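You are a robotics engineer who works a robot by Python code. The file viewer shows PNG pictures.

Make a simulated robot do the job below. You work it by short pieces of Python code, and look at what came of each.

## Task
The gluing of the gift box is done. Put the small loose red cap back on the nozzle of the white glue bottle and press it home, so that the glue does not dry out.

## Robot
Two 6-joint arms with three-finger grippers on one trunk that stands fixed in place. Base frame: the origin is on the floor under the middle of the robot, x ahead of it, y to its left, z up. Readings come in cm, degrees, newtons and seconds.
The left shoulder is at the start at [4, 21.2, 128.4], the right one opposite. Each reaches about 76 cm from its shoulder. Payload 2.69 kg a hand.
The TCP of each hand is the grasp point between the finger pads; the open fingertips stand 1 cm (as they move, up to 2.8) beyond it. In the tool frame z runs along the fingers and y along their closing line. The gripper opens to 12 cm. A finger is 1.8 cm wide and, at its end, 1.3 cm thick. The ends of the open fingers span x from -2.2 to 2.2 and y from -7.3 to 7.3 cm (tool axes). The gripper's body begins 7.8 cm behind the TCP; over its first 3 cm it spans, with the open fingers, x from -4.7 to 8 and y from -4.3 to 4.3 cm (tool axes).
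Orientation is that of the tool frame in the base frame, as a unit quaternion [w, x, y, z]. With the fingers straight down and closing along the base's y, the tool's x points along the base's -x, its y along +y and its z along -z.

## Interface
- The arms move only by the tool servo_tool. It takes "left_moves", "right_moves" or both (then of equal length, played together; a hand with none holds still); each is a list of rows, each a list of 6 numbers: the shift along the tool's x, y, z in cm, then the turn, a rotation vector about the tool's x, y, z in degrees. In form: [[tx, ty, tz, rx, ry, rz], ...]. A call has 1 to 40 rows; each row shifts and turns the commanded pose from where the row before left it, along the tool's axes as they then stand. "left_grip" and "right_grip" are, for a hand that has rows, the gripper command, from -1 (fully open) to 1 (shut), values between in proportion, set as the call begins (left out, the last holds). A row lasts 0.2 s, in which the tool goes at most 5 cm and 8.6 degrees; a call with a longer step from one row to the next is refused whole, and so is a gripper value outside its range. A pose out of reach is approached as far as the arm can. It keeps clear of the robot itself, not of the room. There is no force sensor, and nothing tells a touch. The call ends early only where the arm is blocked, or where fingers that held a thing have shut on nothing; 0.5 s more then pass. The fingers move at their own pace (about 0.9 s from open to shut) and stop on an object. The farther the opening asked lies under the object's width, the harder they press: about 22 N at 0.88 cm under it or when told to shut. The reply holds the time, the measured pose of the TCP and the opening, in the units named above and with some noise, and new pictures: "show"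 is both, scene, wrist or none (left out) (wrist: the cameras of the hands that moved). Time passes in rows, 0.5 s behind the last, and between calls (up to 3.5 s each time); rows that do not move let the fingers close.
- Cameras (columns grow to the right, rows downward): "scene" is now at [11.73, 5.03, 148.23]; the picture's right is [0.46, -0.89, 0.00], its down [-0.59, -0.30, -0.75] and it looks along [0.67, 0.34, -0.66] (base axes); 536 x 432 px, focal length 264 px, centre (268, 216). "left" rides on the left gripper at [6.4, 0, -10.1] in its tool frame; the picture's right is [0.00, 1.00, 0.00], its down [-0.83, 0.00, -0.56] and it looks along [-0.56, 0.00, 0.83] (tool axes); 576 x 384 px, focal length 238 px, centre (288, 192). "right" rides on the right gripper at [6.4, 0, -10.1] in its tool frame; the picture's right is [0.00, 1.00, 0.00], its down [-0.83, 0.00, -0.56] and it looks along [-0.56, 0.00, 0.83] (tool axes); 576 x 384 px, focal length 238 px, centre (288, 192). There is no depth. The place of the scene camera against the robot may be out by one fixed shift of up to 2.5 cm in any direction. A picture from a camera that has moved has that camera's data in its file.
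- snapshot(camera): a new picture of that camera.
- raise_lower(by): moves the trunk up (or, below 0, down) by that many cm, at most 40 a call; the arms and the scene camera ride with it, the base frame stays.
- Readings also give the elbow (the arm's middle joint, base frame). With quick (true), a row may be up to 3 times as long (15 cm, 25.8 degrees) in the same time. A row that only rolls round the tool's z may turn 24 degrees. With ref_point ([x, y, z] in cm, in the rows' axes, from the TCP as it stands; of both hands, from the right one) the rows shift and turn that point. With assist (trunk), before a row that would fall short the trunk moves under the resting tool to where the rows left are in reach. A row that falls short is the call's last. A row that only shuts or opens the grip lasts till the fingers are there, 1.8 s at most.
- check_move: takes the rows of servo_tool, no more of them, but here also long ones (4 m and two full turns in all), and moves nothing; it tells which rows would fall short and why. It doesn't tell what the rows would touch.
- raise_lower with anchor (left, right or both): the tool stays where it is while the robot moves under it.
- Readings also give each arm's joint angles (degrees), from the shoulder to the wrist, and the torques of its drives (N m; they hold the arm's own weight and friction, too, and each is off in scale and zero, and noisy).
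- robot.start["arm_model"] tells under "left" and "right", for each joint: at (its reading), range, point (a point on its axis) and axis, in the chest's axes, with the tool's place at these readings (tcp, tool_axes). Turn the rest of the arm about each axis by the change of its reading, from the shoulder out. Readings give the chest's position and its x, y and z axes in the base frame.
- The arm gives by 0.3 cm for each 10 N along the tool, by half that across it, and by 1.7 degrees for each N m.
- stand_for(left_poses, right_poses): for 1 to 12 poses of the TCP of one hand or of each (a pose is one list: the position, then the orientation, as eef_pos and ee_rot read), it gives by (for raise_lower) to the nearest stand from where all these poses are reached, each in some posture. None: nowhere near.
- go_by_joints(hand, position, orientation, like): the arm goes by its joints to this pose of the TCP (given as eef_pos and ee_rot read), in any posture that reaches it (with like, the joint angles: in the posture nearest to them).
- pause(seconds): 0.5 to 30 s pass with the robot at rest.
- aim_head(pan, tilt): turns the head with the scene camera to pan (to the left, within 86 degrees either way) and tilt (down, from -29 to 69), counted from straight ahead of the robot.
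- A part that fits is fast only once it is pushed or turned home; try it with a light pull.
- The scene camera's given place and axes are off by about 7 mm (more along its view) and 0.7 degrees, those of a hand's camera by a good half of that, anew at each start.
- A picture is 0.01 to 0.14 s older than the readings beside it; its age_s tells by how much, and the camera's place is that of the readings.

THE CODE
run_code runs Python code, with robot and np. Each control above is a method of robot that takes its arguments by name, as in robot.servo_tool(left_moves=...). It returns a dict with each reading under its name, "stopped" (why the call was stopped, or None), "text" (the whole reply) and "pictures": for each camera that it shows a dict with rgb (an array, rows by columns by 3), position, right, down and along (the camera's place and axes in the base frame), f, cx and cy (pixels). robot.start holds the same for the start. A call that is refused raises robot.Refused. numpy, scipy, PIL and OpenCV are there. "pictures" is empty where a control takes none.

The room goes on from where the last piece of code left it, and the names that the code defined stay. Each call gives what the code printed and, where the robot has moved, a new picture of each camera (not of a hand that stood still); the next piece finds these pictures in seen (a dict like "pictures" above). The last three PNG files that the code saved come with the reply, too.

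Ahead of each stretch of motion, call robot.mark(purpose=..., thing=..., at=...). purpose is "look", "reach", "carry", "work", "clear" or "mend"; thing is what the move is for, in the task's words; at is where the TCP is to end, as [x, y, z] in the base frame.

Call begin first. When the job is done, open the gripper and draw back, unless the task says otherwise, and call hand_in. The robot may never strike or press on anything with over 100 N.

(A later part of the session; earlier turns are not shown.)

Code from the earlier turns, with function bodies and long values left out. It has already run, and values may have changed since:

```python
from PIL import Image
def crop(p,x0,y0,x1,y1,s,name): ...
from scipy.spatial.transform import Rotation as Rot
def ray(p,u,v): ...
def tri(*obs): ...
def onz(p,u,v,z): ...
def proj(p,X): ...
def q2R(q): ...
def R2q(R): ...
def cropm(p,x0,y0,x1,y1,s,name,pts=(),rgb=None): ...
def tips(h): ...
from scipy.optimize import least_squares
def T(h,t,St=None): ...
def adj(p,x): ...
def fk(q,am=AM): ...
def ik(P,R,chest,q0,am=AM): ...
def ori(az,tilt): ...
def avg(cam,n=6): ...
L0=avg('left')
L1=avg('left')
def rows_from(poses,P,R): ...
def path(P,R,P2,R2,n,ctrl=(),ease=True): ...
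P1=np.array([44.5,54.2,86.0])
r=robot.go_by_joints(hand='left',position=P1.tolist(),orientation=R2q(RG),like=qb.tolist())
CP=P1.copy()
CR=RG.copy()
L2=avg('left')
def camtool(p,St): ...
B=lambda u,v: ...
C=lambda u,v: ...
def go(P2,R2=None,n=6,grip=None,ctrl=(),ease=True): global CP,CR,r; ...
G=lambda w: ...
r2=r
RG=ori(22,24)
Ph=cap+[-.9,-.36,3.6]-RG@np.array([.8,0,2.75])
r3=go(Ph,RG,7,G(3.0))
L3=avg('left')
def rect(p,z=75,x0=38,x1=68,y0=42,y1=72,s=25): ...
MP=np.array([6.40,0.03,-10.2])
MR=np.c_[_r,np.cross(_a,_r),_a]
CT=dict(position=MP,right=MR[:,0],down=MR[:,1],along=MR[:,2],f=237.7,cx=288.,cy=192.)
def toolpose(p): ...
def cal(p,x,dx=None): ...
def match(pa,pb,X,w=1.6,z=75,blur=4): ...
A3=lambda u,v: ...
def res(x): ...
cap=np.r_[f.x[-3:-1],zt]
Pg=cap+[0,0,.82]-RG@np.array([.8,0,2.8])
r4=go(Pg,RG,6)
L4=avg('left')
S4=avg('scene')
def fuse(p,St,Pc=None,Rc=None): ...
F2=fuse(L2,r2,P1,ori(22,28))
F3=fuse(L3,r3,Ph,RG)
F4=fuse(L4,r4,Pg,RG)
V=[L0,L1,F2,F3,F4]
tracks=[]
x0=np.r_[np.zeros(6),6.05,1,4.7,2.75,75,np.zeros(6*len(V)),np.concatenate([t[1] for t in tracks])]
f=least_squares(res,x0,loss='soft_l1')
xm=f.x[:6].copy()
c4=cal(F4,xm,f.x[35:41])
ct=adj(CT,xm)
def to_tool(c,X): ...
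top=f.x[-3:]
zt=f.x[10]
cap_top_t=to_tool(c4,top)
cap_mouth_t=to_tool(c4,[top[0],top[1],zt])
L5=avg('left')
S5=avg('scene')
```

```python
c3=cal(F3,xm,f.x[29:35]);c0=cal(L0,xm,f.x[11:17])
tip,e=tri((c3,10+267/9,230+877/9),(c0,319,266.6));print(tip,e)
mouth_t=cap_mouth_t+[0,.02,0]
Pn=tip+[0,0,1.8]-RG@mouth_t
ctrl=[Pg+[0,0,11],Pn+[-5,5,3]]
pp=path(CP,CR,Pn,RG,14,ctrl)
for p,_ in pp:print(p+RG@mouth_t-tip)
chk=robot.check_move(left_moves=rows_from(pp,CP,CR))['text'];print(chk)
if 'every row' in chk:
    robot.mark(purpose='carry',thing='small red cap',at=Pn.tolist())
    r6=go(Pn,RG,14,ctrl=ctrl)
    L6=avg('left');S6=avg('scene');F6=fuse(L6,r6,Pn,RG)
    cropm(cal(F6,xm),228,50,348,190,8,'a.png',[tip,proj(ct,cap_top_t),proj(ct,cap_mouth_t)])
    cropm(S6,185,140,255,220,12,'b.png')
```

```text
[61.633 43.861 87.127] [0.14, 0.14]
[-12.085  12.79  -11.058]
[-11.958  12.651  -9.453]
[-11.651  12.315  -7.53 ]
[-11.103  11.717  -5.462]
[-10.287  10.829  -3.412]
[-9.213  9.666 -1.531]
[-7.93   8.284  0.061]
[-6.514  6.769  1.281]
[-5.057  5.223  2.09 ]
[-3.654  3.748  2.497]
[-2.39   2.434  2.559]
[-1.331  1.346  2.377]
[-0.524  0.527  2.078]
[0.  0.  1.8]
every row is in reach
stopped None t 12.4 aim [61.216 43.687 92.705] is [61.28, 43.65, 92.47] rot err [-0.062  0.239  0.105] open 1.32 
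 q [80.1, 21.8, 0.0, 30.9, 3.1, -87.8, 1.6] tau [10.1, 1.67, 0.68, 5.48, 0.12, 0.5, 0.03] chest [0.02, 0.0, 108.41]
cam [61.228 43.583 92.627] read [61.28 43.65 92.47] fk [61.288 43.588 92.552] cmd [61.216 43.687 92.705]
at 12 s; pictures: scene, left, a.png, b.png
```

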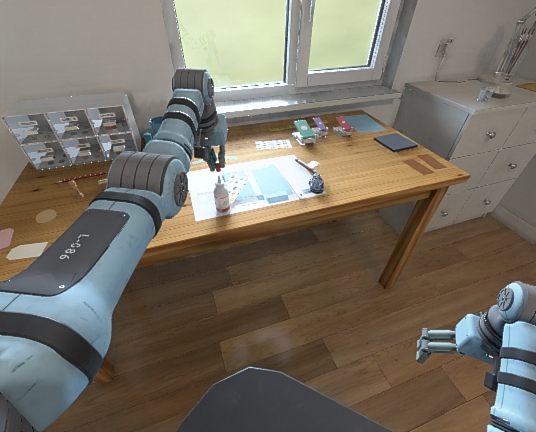

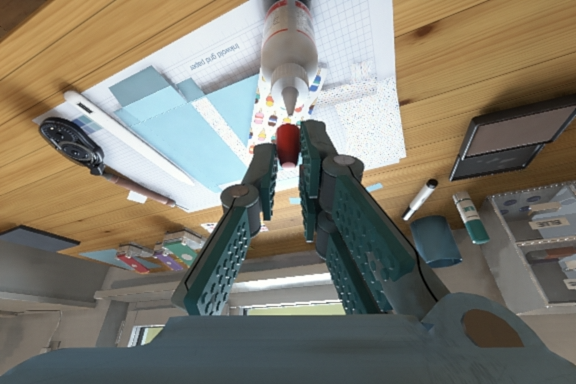

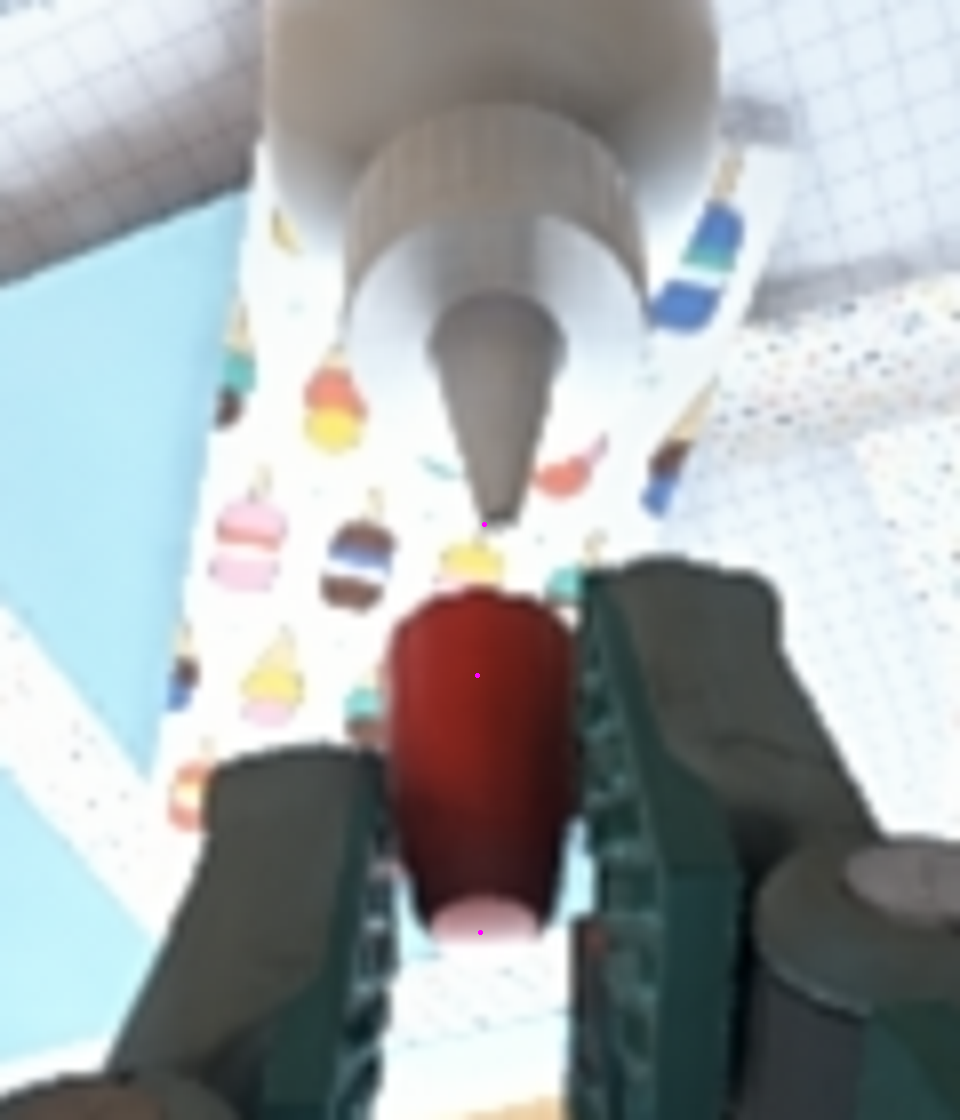

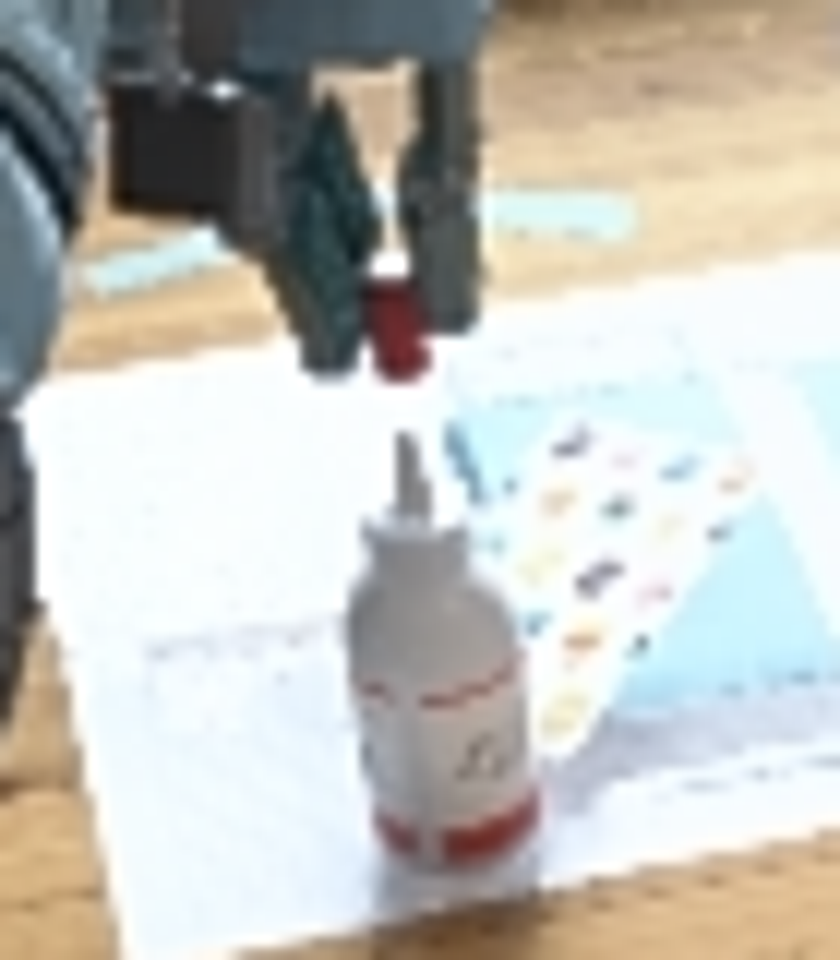

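```python
c6=cal(F6,xm)
t6=(228+498.5/8,50+533/8);t3=(10+267/9,230+877/9)
tip,e=tri((c3,*t3),(c6,*t6));print('tip',tip,e)
b,e=tri((c3,10+415/9,230+540/9),(c6,228+496.5/8,50+345/8));print('base',b,e)
def circ(C,rad,n=24):return [np.array(C)+rad*np.array([np.cos(a),np.sin(a),0]) for a in np.linspace(0,2*np.pi,n,endpoint=False)]
ax=tip[:2]
pts=circ(tip,.17,8)+circ([*ax,b[2]],.62,16)+circ([*ax,b[2]-.1],1.38)+circ([*ax,75.3],2.35)
cropm(c6,238,0,338,130,8,'a.png',pts);cropm(c3,10,150,150,340,6,'b.png',pts);cropm(c4,0,170,130,384,5,'c.png',pts)
P6,R6=toolpose(F6);print('mouth',P6+R6@mouth_t,'top',P6+R6@cap_top_t)
for X in [(63.8,59.8),(56.9,55.8)]:print(match(cal(F2,xm),c6,X))
```

```text
tip [61.62  43.981 87.2  ] [0.01, 0.01]
base [61.502 43.943 84.944] [0.0, 0.0]
mouth [61.649 43.814 88.822] top [61.659 43.795 91.273]
(array([405.215, 100.654]), np.float32(0.9843562), array([63.749, 59.924, 75.   ]))
(array([426.463,  27.726]), np.float32(0.98052305), array([56.985, 55.815, 75.   ]))
at 12 s; pictures: a.png, b.png, c.png
```

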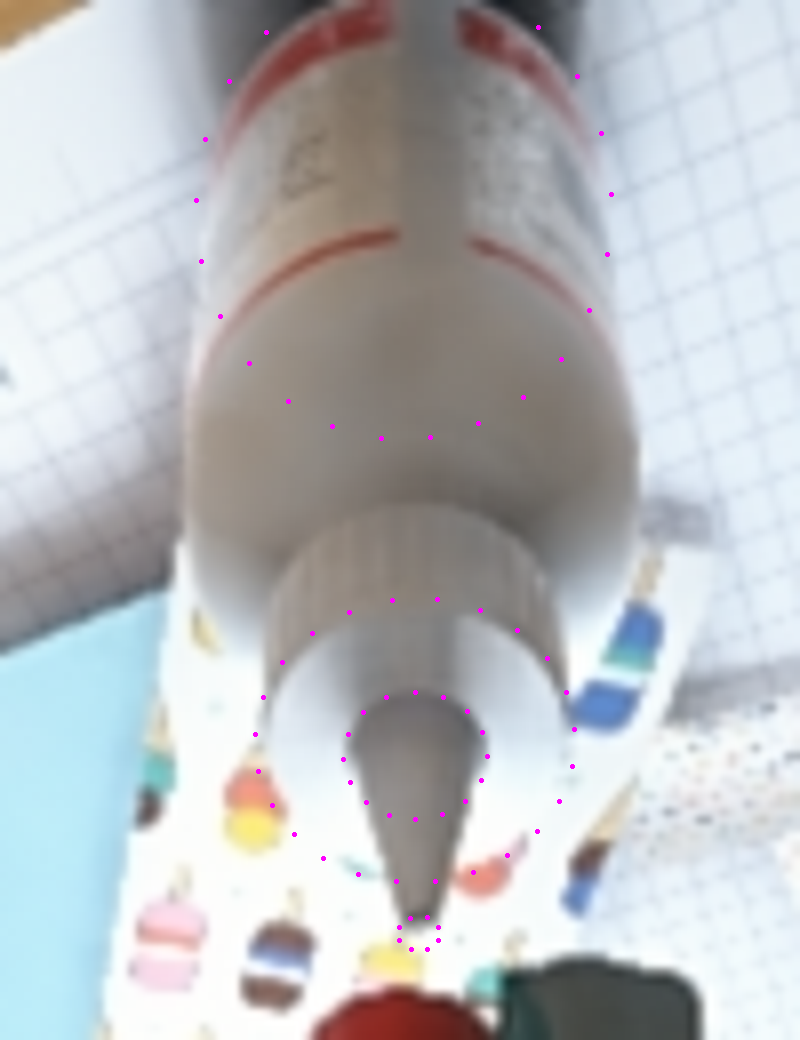

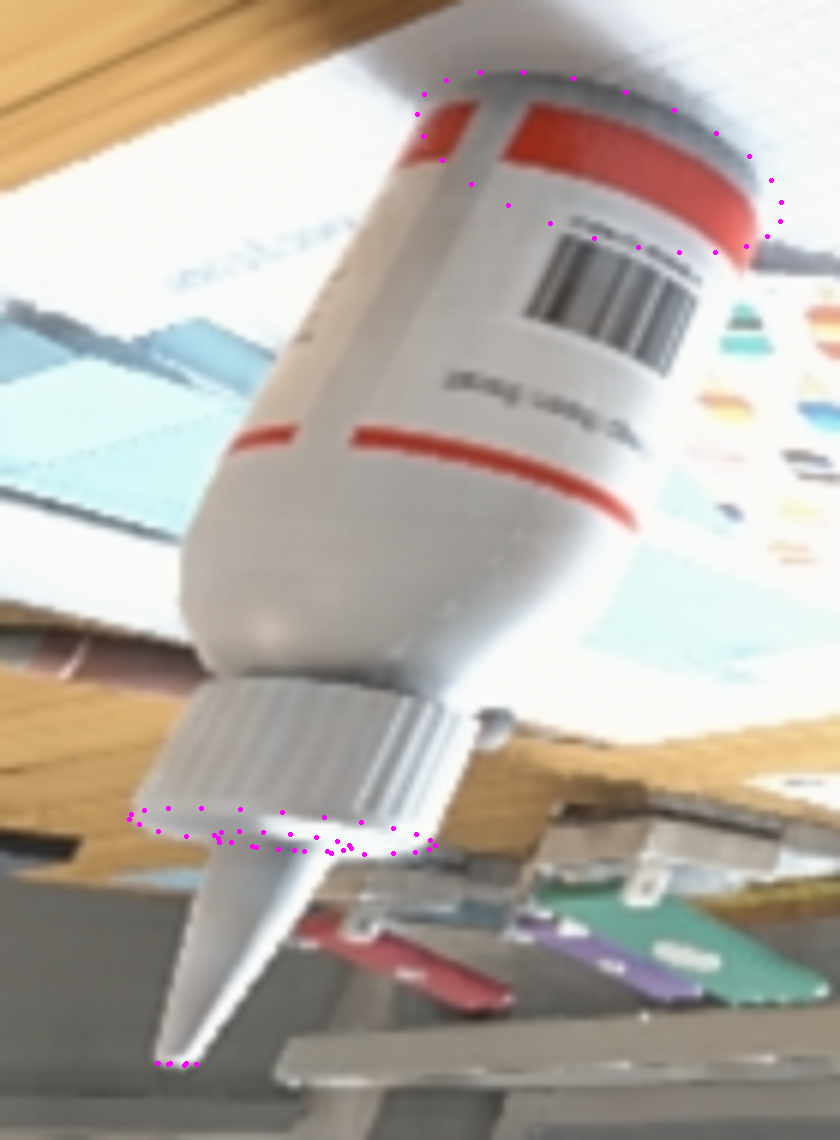

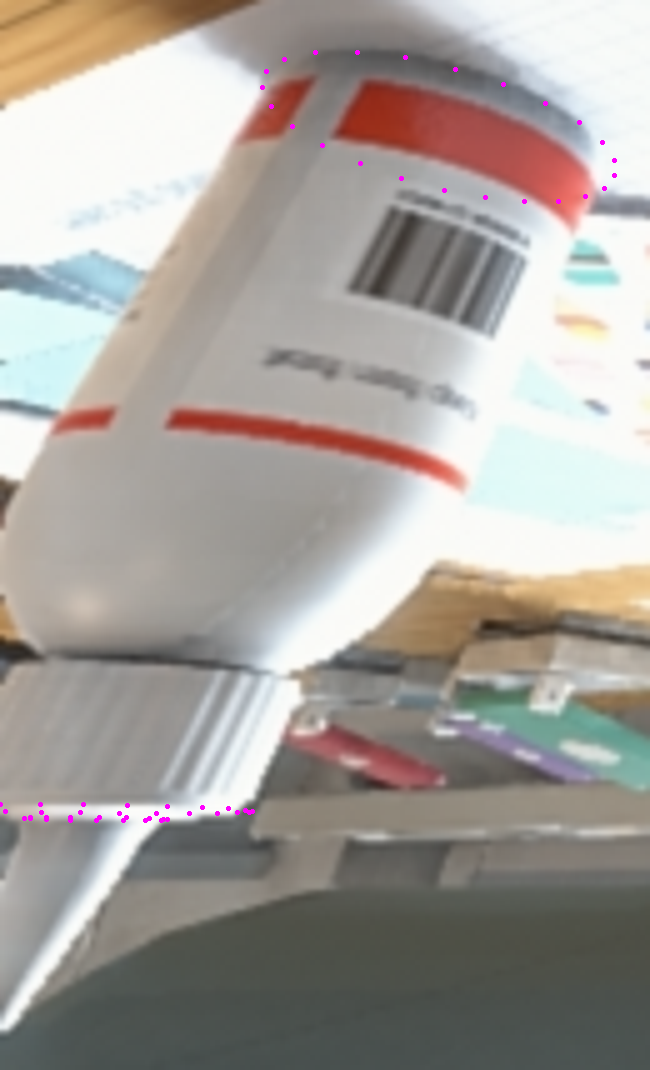

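```python
ax=np.array([61.58,43.97]);m=P6+R6@mouth_t
d=np.r_[ax,86.2]-m;P7=Pn+d
robot.mark(purpose='carry',thing='small red cap',at=P7.tolist())
r7=go(P7,RG,6,ctrl=[Pn+d*[1,1,.25],Pn+d*[1,1,.65]])
L7=avg('left');S7=avg('scene');F7=fuse(L7,r7,P7,RG);c7=cal(F7,xm)
Pt,Rt=toolpose(F7);print('mouth',Pt+Rt@mouth_t)
pts=circ([*ax,84.95],.58,16)+circ([*ax,84.9],1.33)
cropm(c7,228,50,348,190,8,'a.png',pts+[proj(ct,cap_top_t),proj(ct,cap_mouth_t)])
cropm(S7,185,140,255,220,12,'b.png')
```

```text
stopped None t 13.9 aim [61.148 43.843 90.083] is [61.26, 43.87, 89.97] rot err [-0.045  0.106  0.079] open 1.32 
 q [76.1, 22.3, 0.0, 33.1, 4.6, -86.2, 2.0] tau [10.12, 1.6, 0.75, 5.56, 0.08, 0.61, 0.08] chest [0.02, 0.0, 108.41]
cam [61.211 43.763 90.073] read [61.26 43.87 89.97] fk [61.17  43.869 90.07 ] cmd [61.148 43.843 90.083]
mouth [61.616 44.    86.264]
at 14 s; pictures: scene, left, a.png, b.png
```

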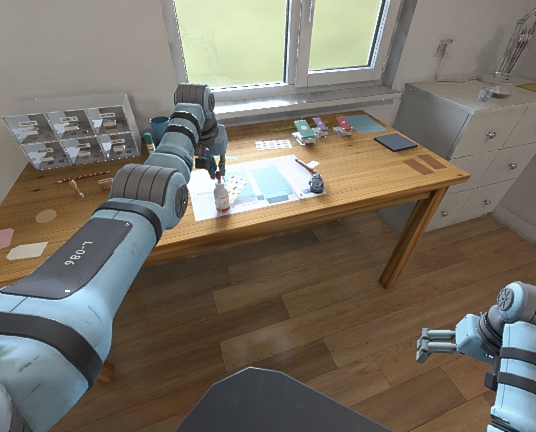

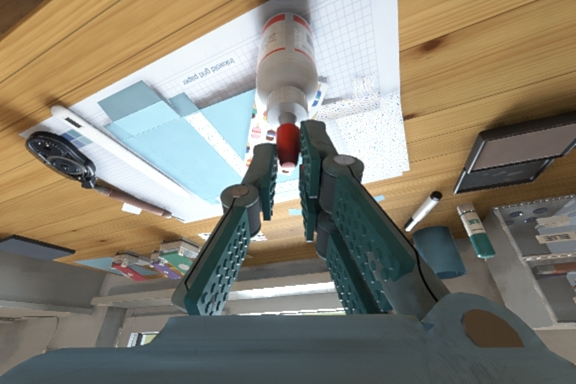

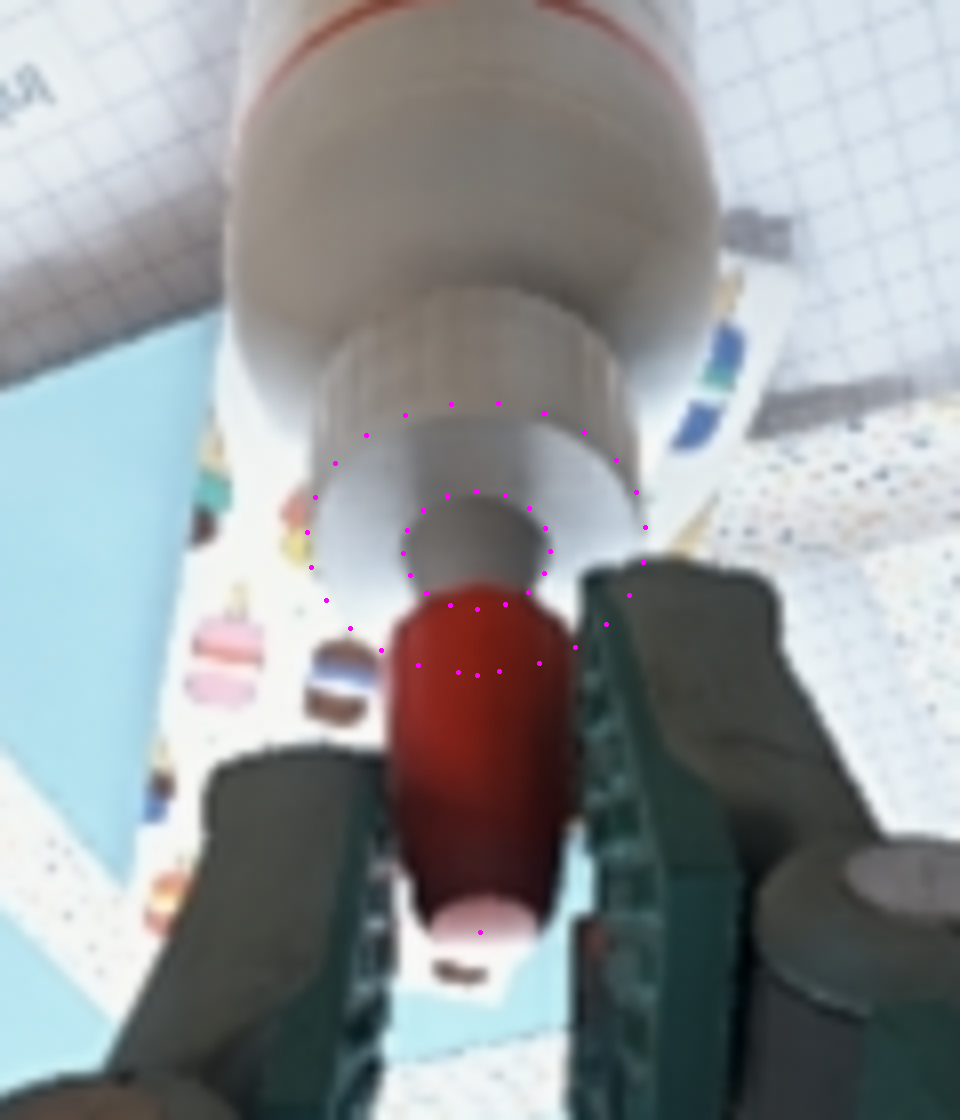

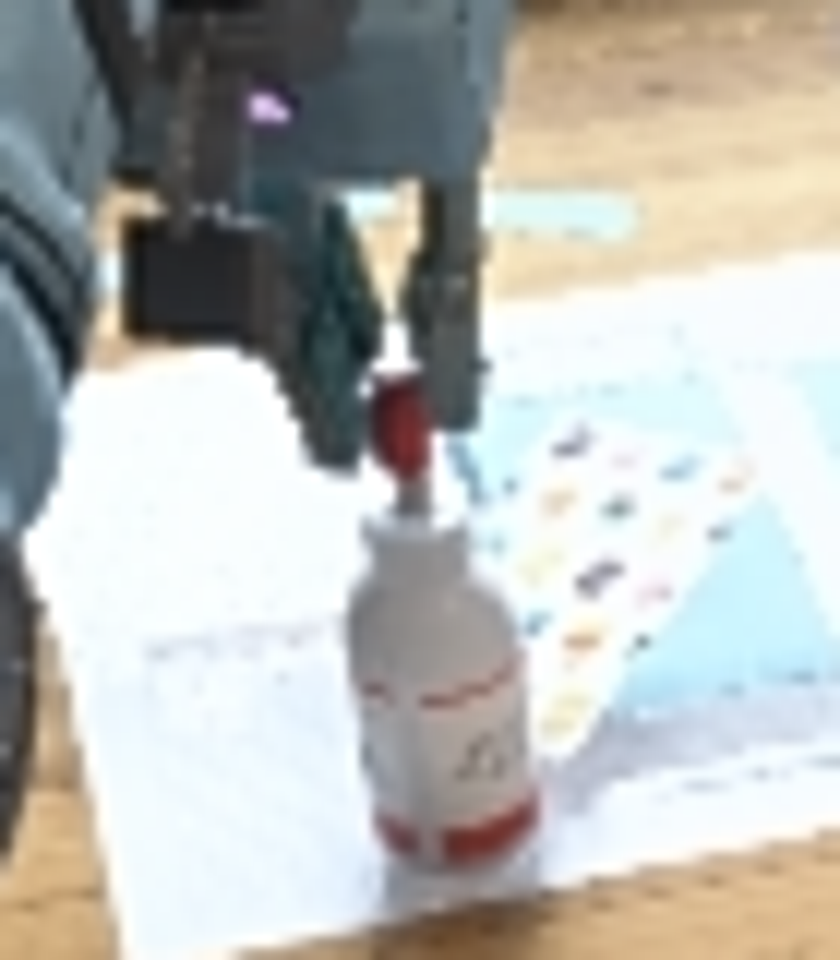

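```python
def Fz(St,ref):
    q=np.array(St['left_joint angles']);J=[]
    for i in (0,1,3,4,5,6):
        dq=np.zeros(7);dq[i]=.01;a,Ra,_=fk(q+dq);b,Rb,_=fk(q);J.append((a+Ra@mouth_t-b-Rb@mouth_t)/np.radians(.01)/100)
    dt=np.array(St['left_joint torques'])-np.array(ref['left_joint torques'])
    return -np.linalg.lstsq(np.array(J),dt[[0,1,3,4,5,6]],rcond=None)[0]
def look(St,name='a'):
    L=avg('left');Sx=avg('scene');F=fuse(L,St);c=cal(F,xm);Pt,Rt=toolpose(F);print('mouth',Pt+Rt@mouth_t,'force',Fz(St,r7))
    cropm(c,228,50,348,190,8,'a.png',circ([*ax,84.9],1.33)+[proj(ct,cap_top_t),proj(ct,cap_mouth_t)])
    cropm(Sx,185,140,255,220,12,'b.png');return c,Sx
P8=P7+[-.01,-.04,-1.62]
robot.mark(purpose='work',thing='small red cap',at=P8.tolist())
r8=go(P8,RG,7)
c8,S8=look(r8)
```

```text
stopped None t 15.6 aim [61.138 43.803 88.463] is [61.14, 43.81, 88.75] rot err [-0.113 -0.135  0.094] open 1.32 
 q [74.2, 22.2, 0.0, 33.4, 5.1, -84.6, 2.3] tau [8.3, 1.22, 0.76, 3.61, 0.26, -0.11, 0.03] chest [0.02, -0.16, 108.4]
cam [61.303 43.829 88.683] read [61.14 43.81 88.75] fk [61.268 43.637 88.656] cmd None
mouth [61.641 44.002 84.939] force [2.425 1.267 2.672]
at 16 s; pictures: scene, left, a.png, b.png
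```

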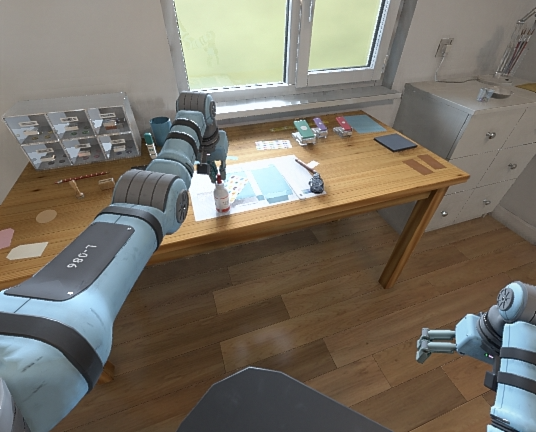

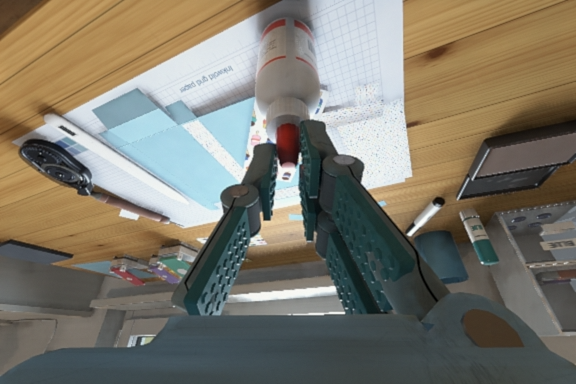

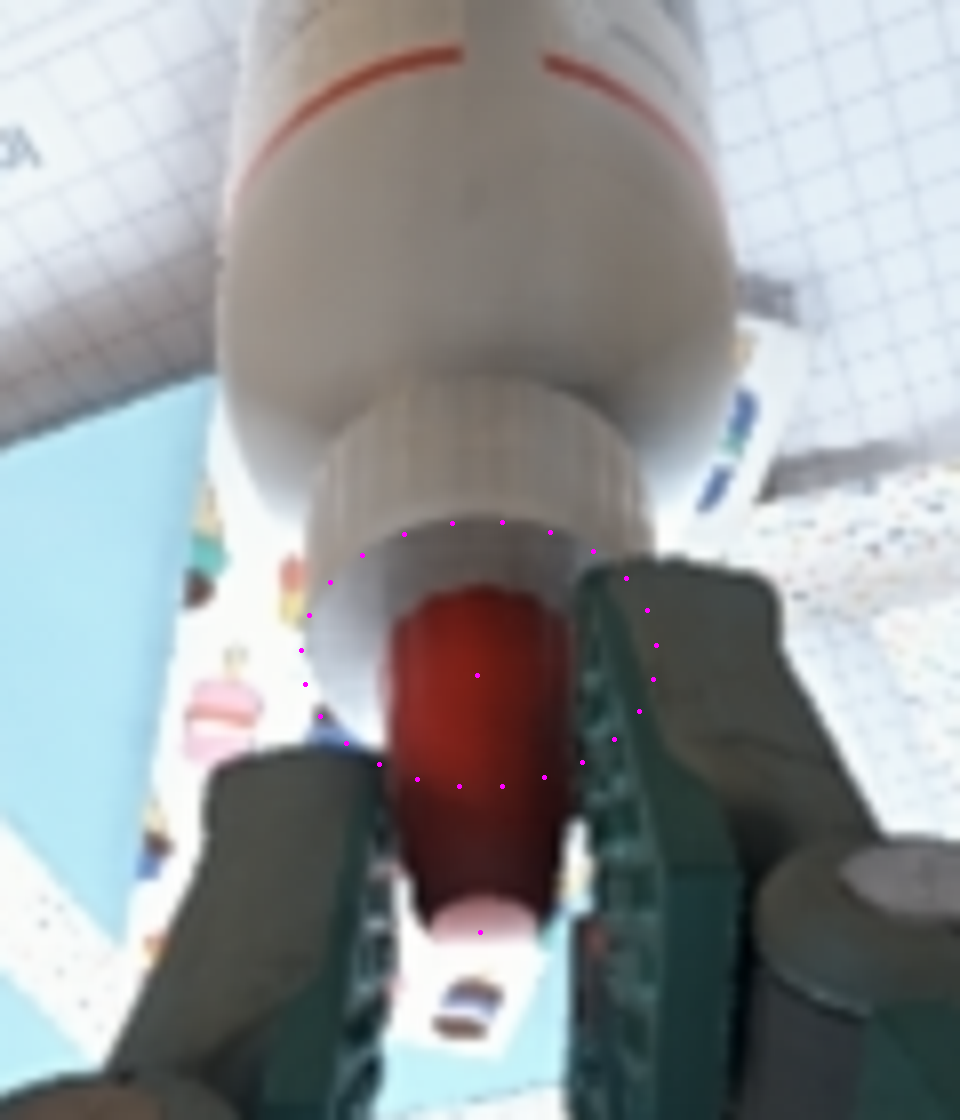

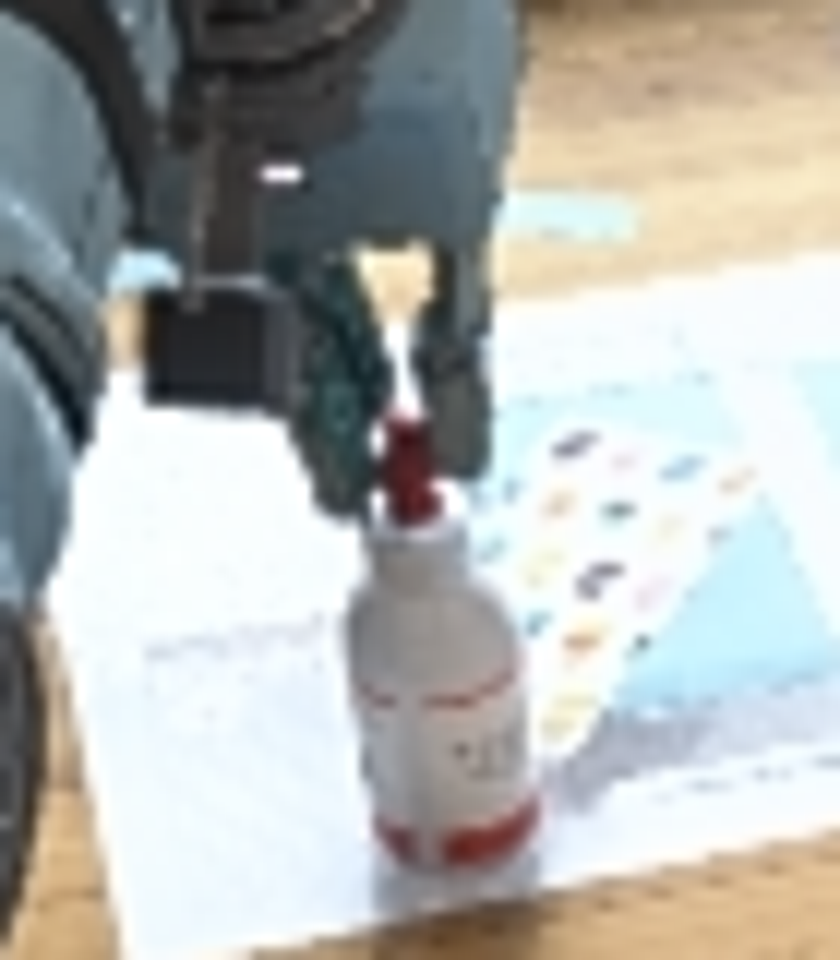

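```python
P9=P8+[-.02,-.01,-.45]
robot.mark(purpose='work',thing='small red cap',at=P9.tolist())
r9=go(P9,RG,4)
c9,S9=look(r9)
```

```text
stopped None t 16.5 aim [61.118 43.793 88.013] is [61.11, 43.84, 88.72] rot err [-0.07  -0.355  0.084] open 1.32 
 q [73.8, 22.3, 0.0, 34.0, 5.3, -84.5, 2.3] tau [4.98, 0.26, 0.7, 1.05, 0.1, -0.99, 0.1] chest [-0.17, -0.1, 108.36]
cam [61.178 43.733 88.588] read [61.11 43.84 88.72] fk [61.137 43.772 88.649] cmd None
mouth [61.583 43.979 84.879] force [4.004 2.584 8.171]
at 17 s; pictures: scene, a.png, b.png
```

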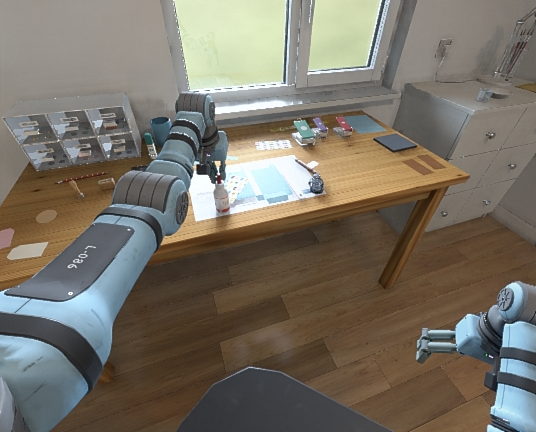

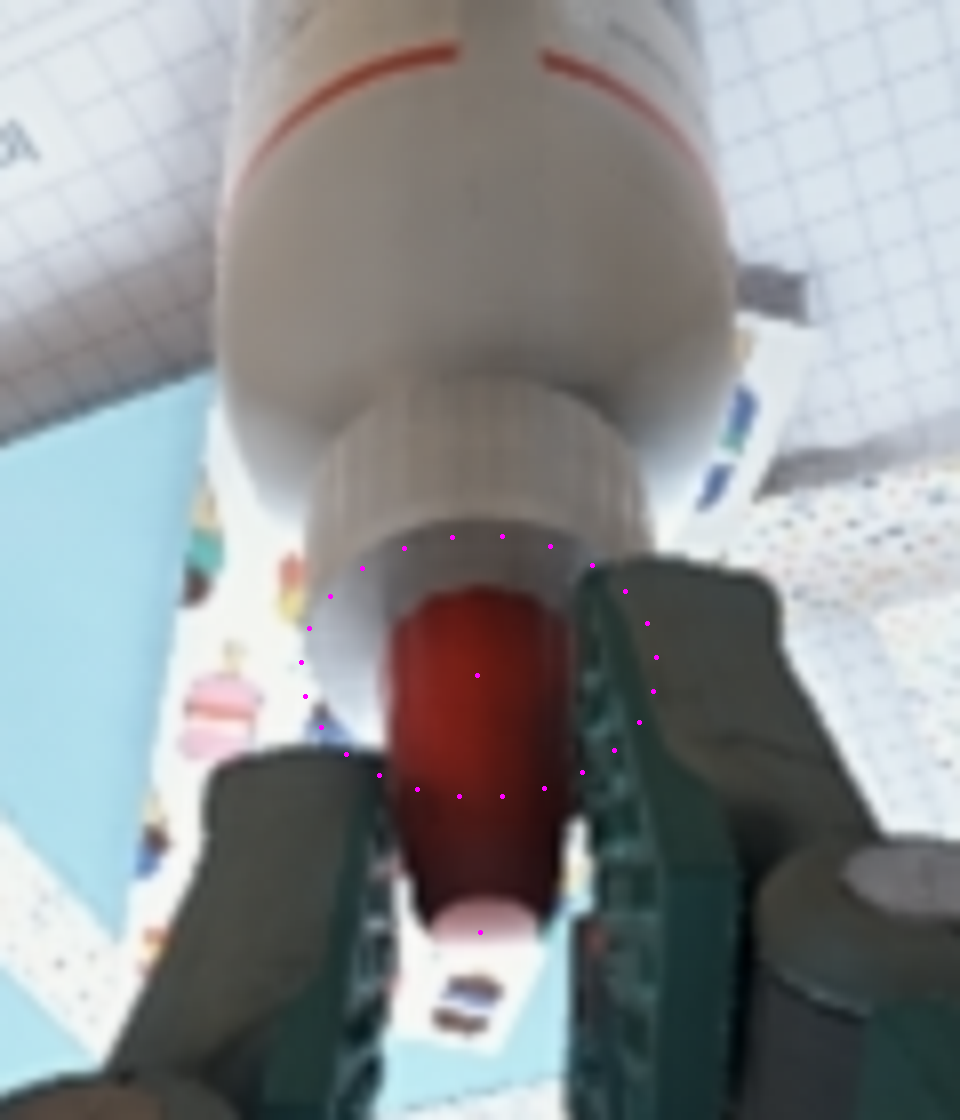

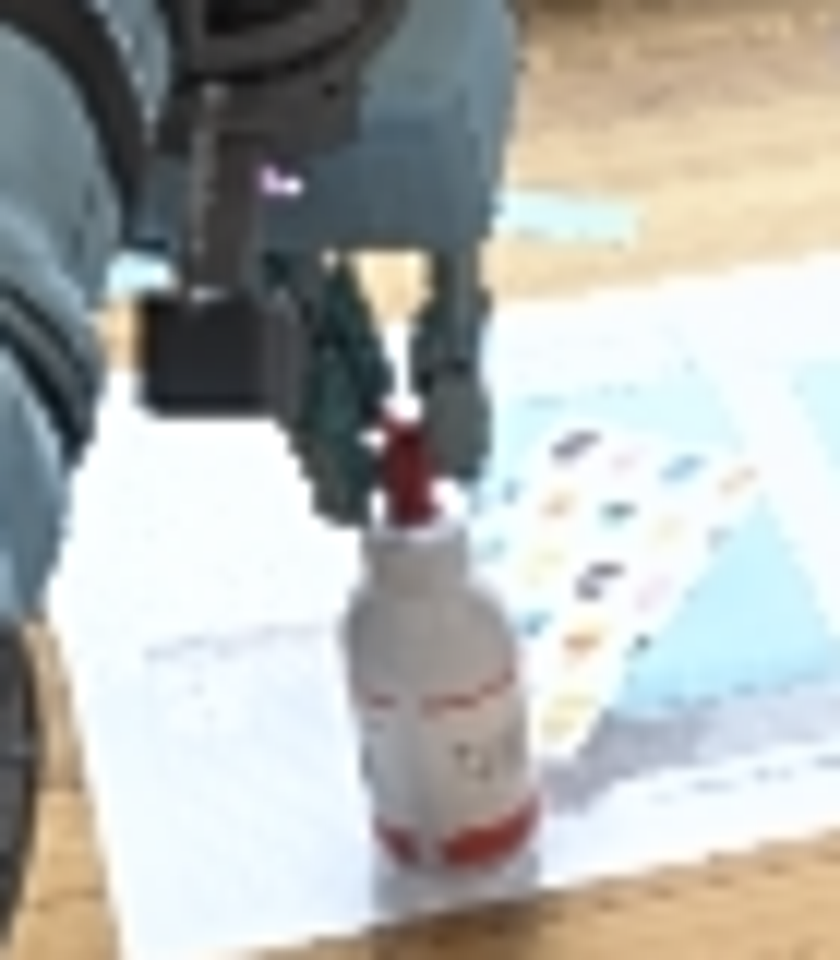

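```python
Pseat=np.array([P8[0],P8[1],88.70])
P10=Pseat+[0,0,.42]
robot.mark(purpose='work',thing='small red cap',at=P10.tolist())
r10=go(P10,RG,5)
c10,S10=look(r10)
im=np.hstack([c['rgb'][0:180,238:338] for c in (c8,c9,c10)]);Image.fromarray(im.astype(np.uint8)).resize((1500,900),Image.BICUBIC).save('c.png')
```

```text
stopped None t 17.8 aim [61.138 43.803 89.12 ] is [61.08, 43.91, 88.93] rot err [-0.151  0.108  0.124] open 1.32 
 q [74.2, 22.4, 0.0, 34.6, 5.2, -86.0, 2.3] tau [10.93, 1.65, 0.69, 5.35, -0.1, 0.65, 0.05] chest [0.11, 0.19, 108.48]
cam [61.051 43.783 89.043] read [61.08 43.91 88.93] fk [61.124 44.032 89.121] cmd None
mouth [61.471 44.023 85.208] force [ 0.875  0.276 -1.326]
at 18 s; pictures: scene, left, a.png, b.png, c.png
```

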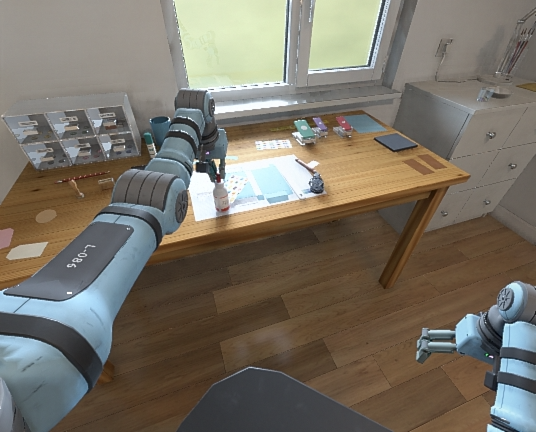

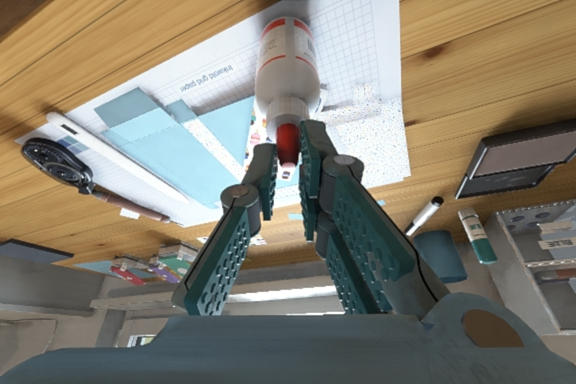

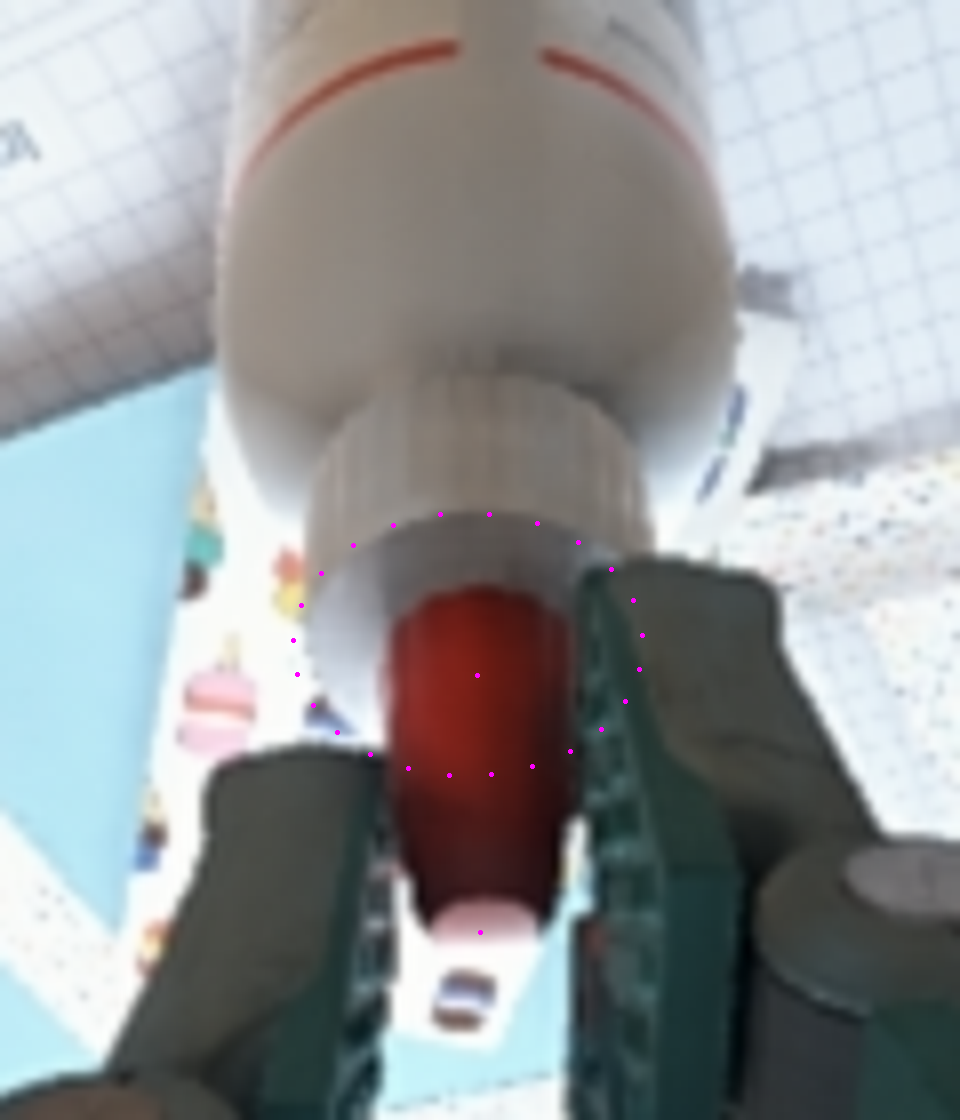

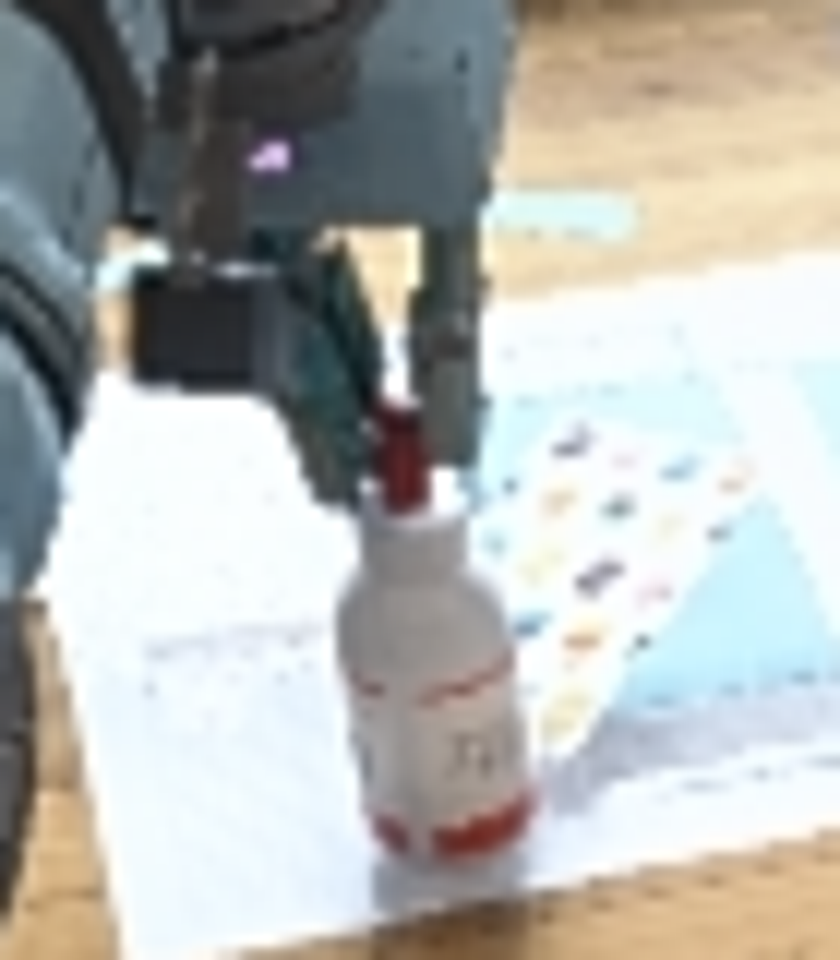

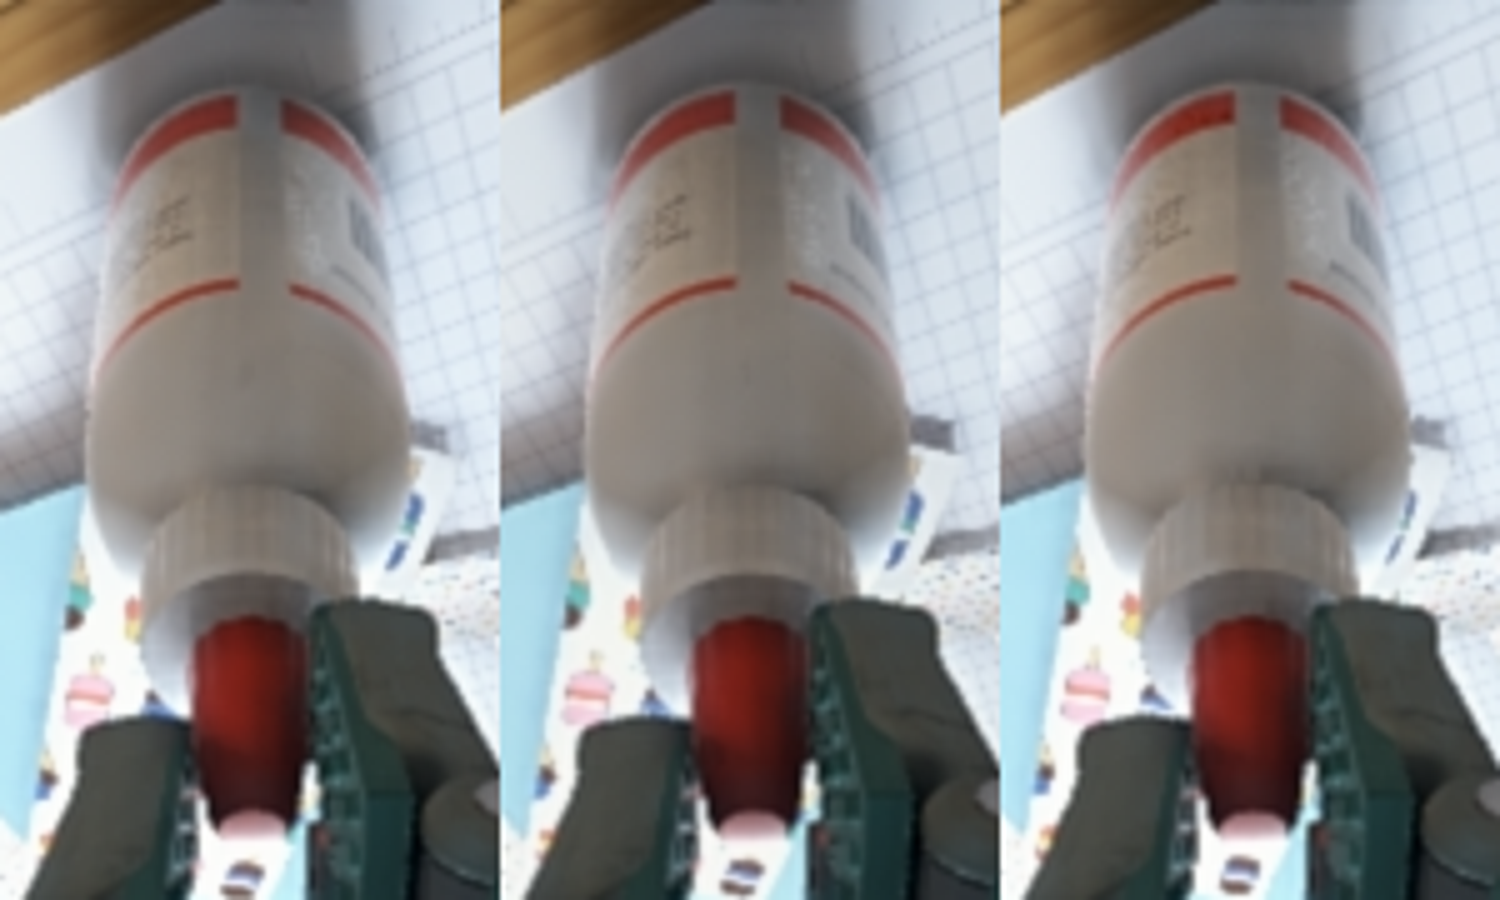

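```python
P11=Pseat+[0,0,-.06]
robot.mark(purpose='work',thing='white glue bottle',at=P11.tolist())
r11=go(P11,RG,3)
P12=P11+[-9,-3,9]
robot.mark(purpose='clear',thing='small red cap',at=P12.tolist())
go(P11,RG,1,G(4.5))
if r['left_opening']>3.5:
    r12=go(P12,RG,8,-1,ctrl=[P11+[-1.5,-.6,5]])
L12=avg('left');S12=avg('scene');c12=cal(fuse(L12,r,CP,CR),xm)
u,v=proj(c12,[*ax,85]).astype(int);print(u,v)
cropm(c12,u-40,max(v-60,0),u+40,v+40,10,'a.png',[[*ax,84.95],[*ax,87.4]])
cropm(S12,185,140,255,220,12,'b.png')
```

```text
stopped None t 18.6 aim [61.138 43.803 88.64 ] is [61.31, 43.8, 88.71] rot err [-0.134 -0.025  0.098] open 1.32 
 q [74.3, 22.4, 0.0, 33.6, 5.2, -85.0, 2.2] tau [9.81, 1.74, 0.74, 4.86, -0.09, 0.54, 0.01] chest [0.1, 0.17, 108.49]
stopped None t 19.4 aim [61.138 43.803 88.64 ] is [61.19, 43.87, 88.55] rot err [-0.134 -0.025  0.098] open 4.47 
 q [74.1, 22.3, 0.0, 33.7, 5.2, -85.0, 2.2] tau [10.32, 2.35, 0.72, 5.41, -0.02, 0.6, 0.05] chest [0.1, 0.17, 108.49]
stopped None t 21.3 aim [52.138 40.803 97.64 ] is [54.78, 41.59, 95.98] rot err [-0.157 -0.021 -0.012] open 11.97 
 q [65.5, 25.5, 0.0, 72.3, 10.9, -115.1, 7.4] tau [9.53, 2.72, 0.72, 4.1, -0.18, 0.49, 0.01] chest [0.13, 0.19, 108.49]
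cam [54.746 41.641 95.995] read [54.78 41.59 95.98] fk [54.86  41.683 96.138] cmd [52.138 40.803 97.64 ]
282 135
at 21 s; pictures: scene, left, a.png, b.png
```

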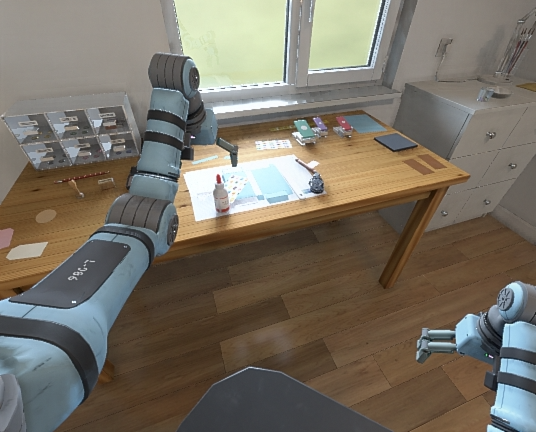

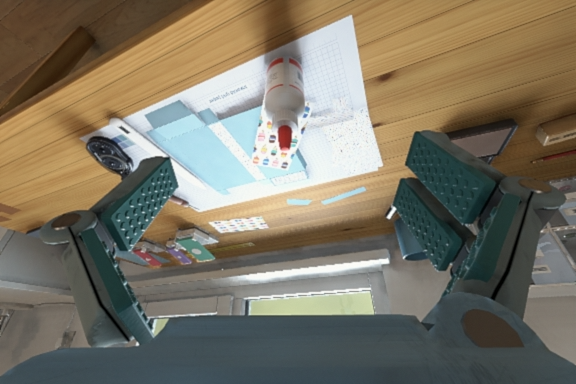

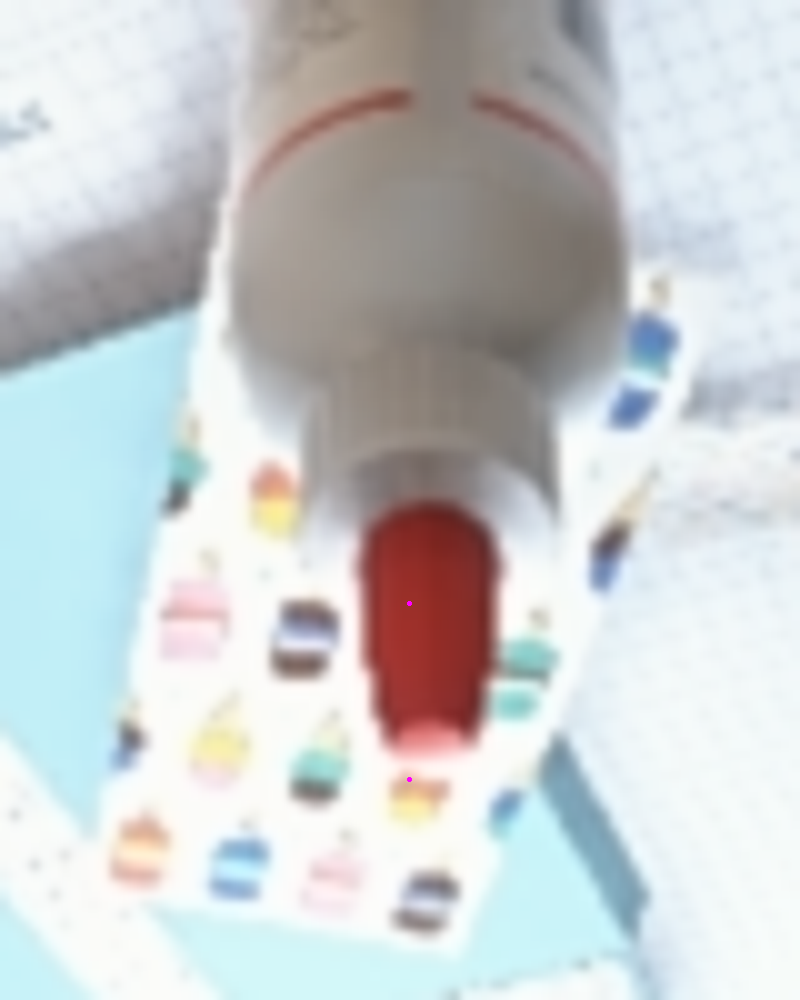

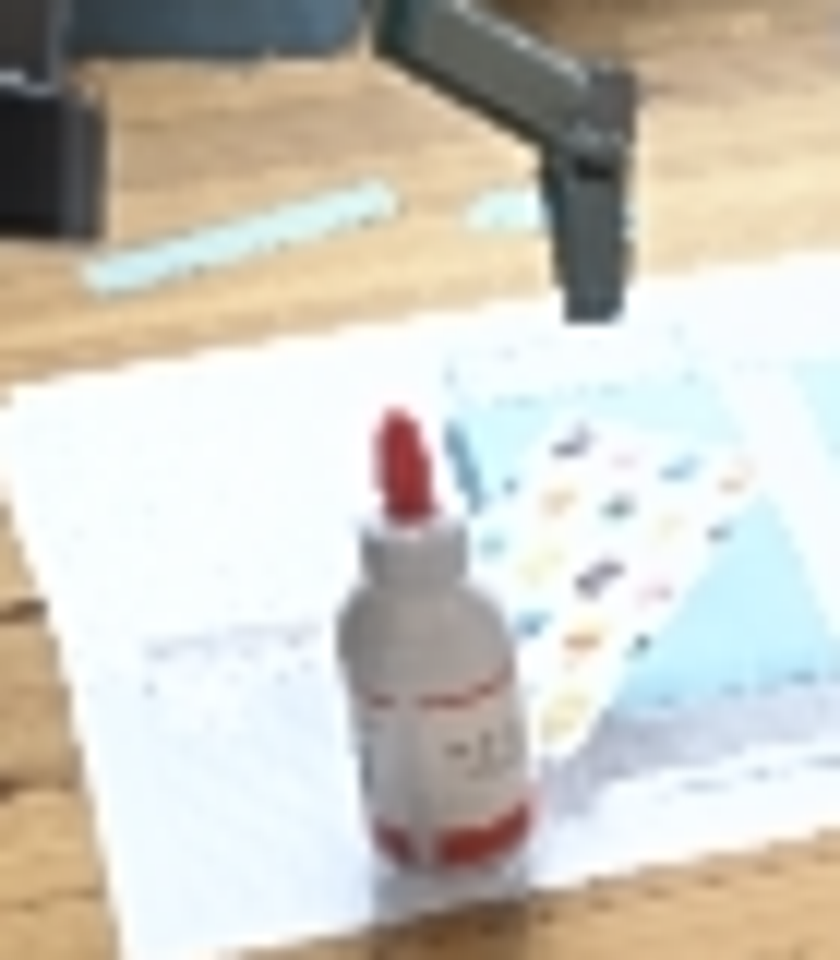

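Request:
hand_in()

```text
Handed in.
```

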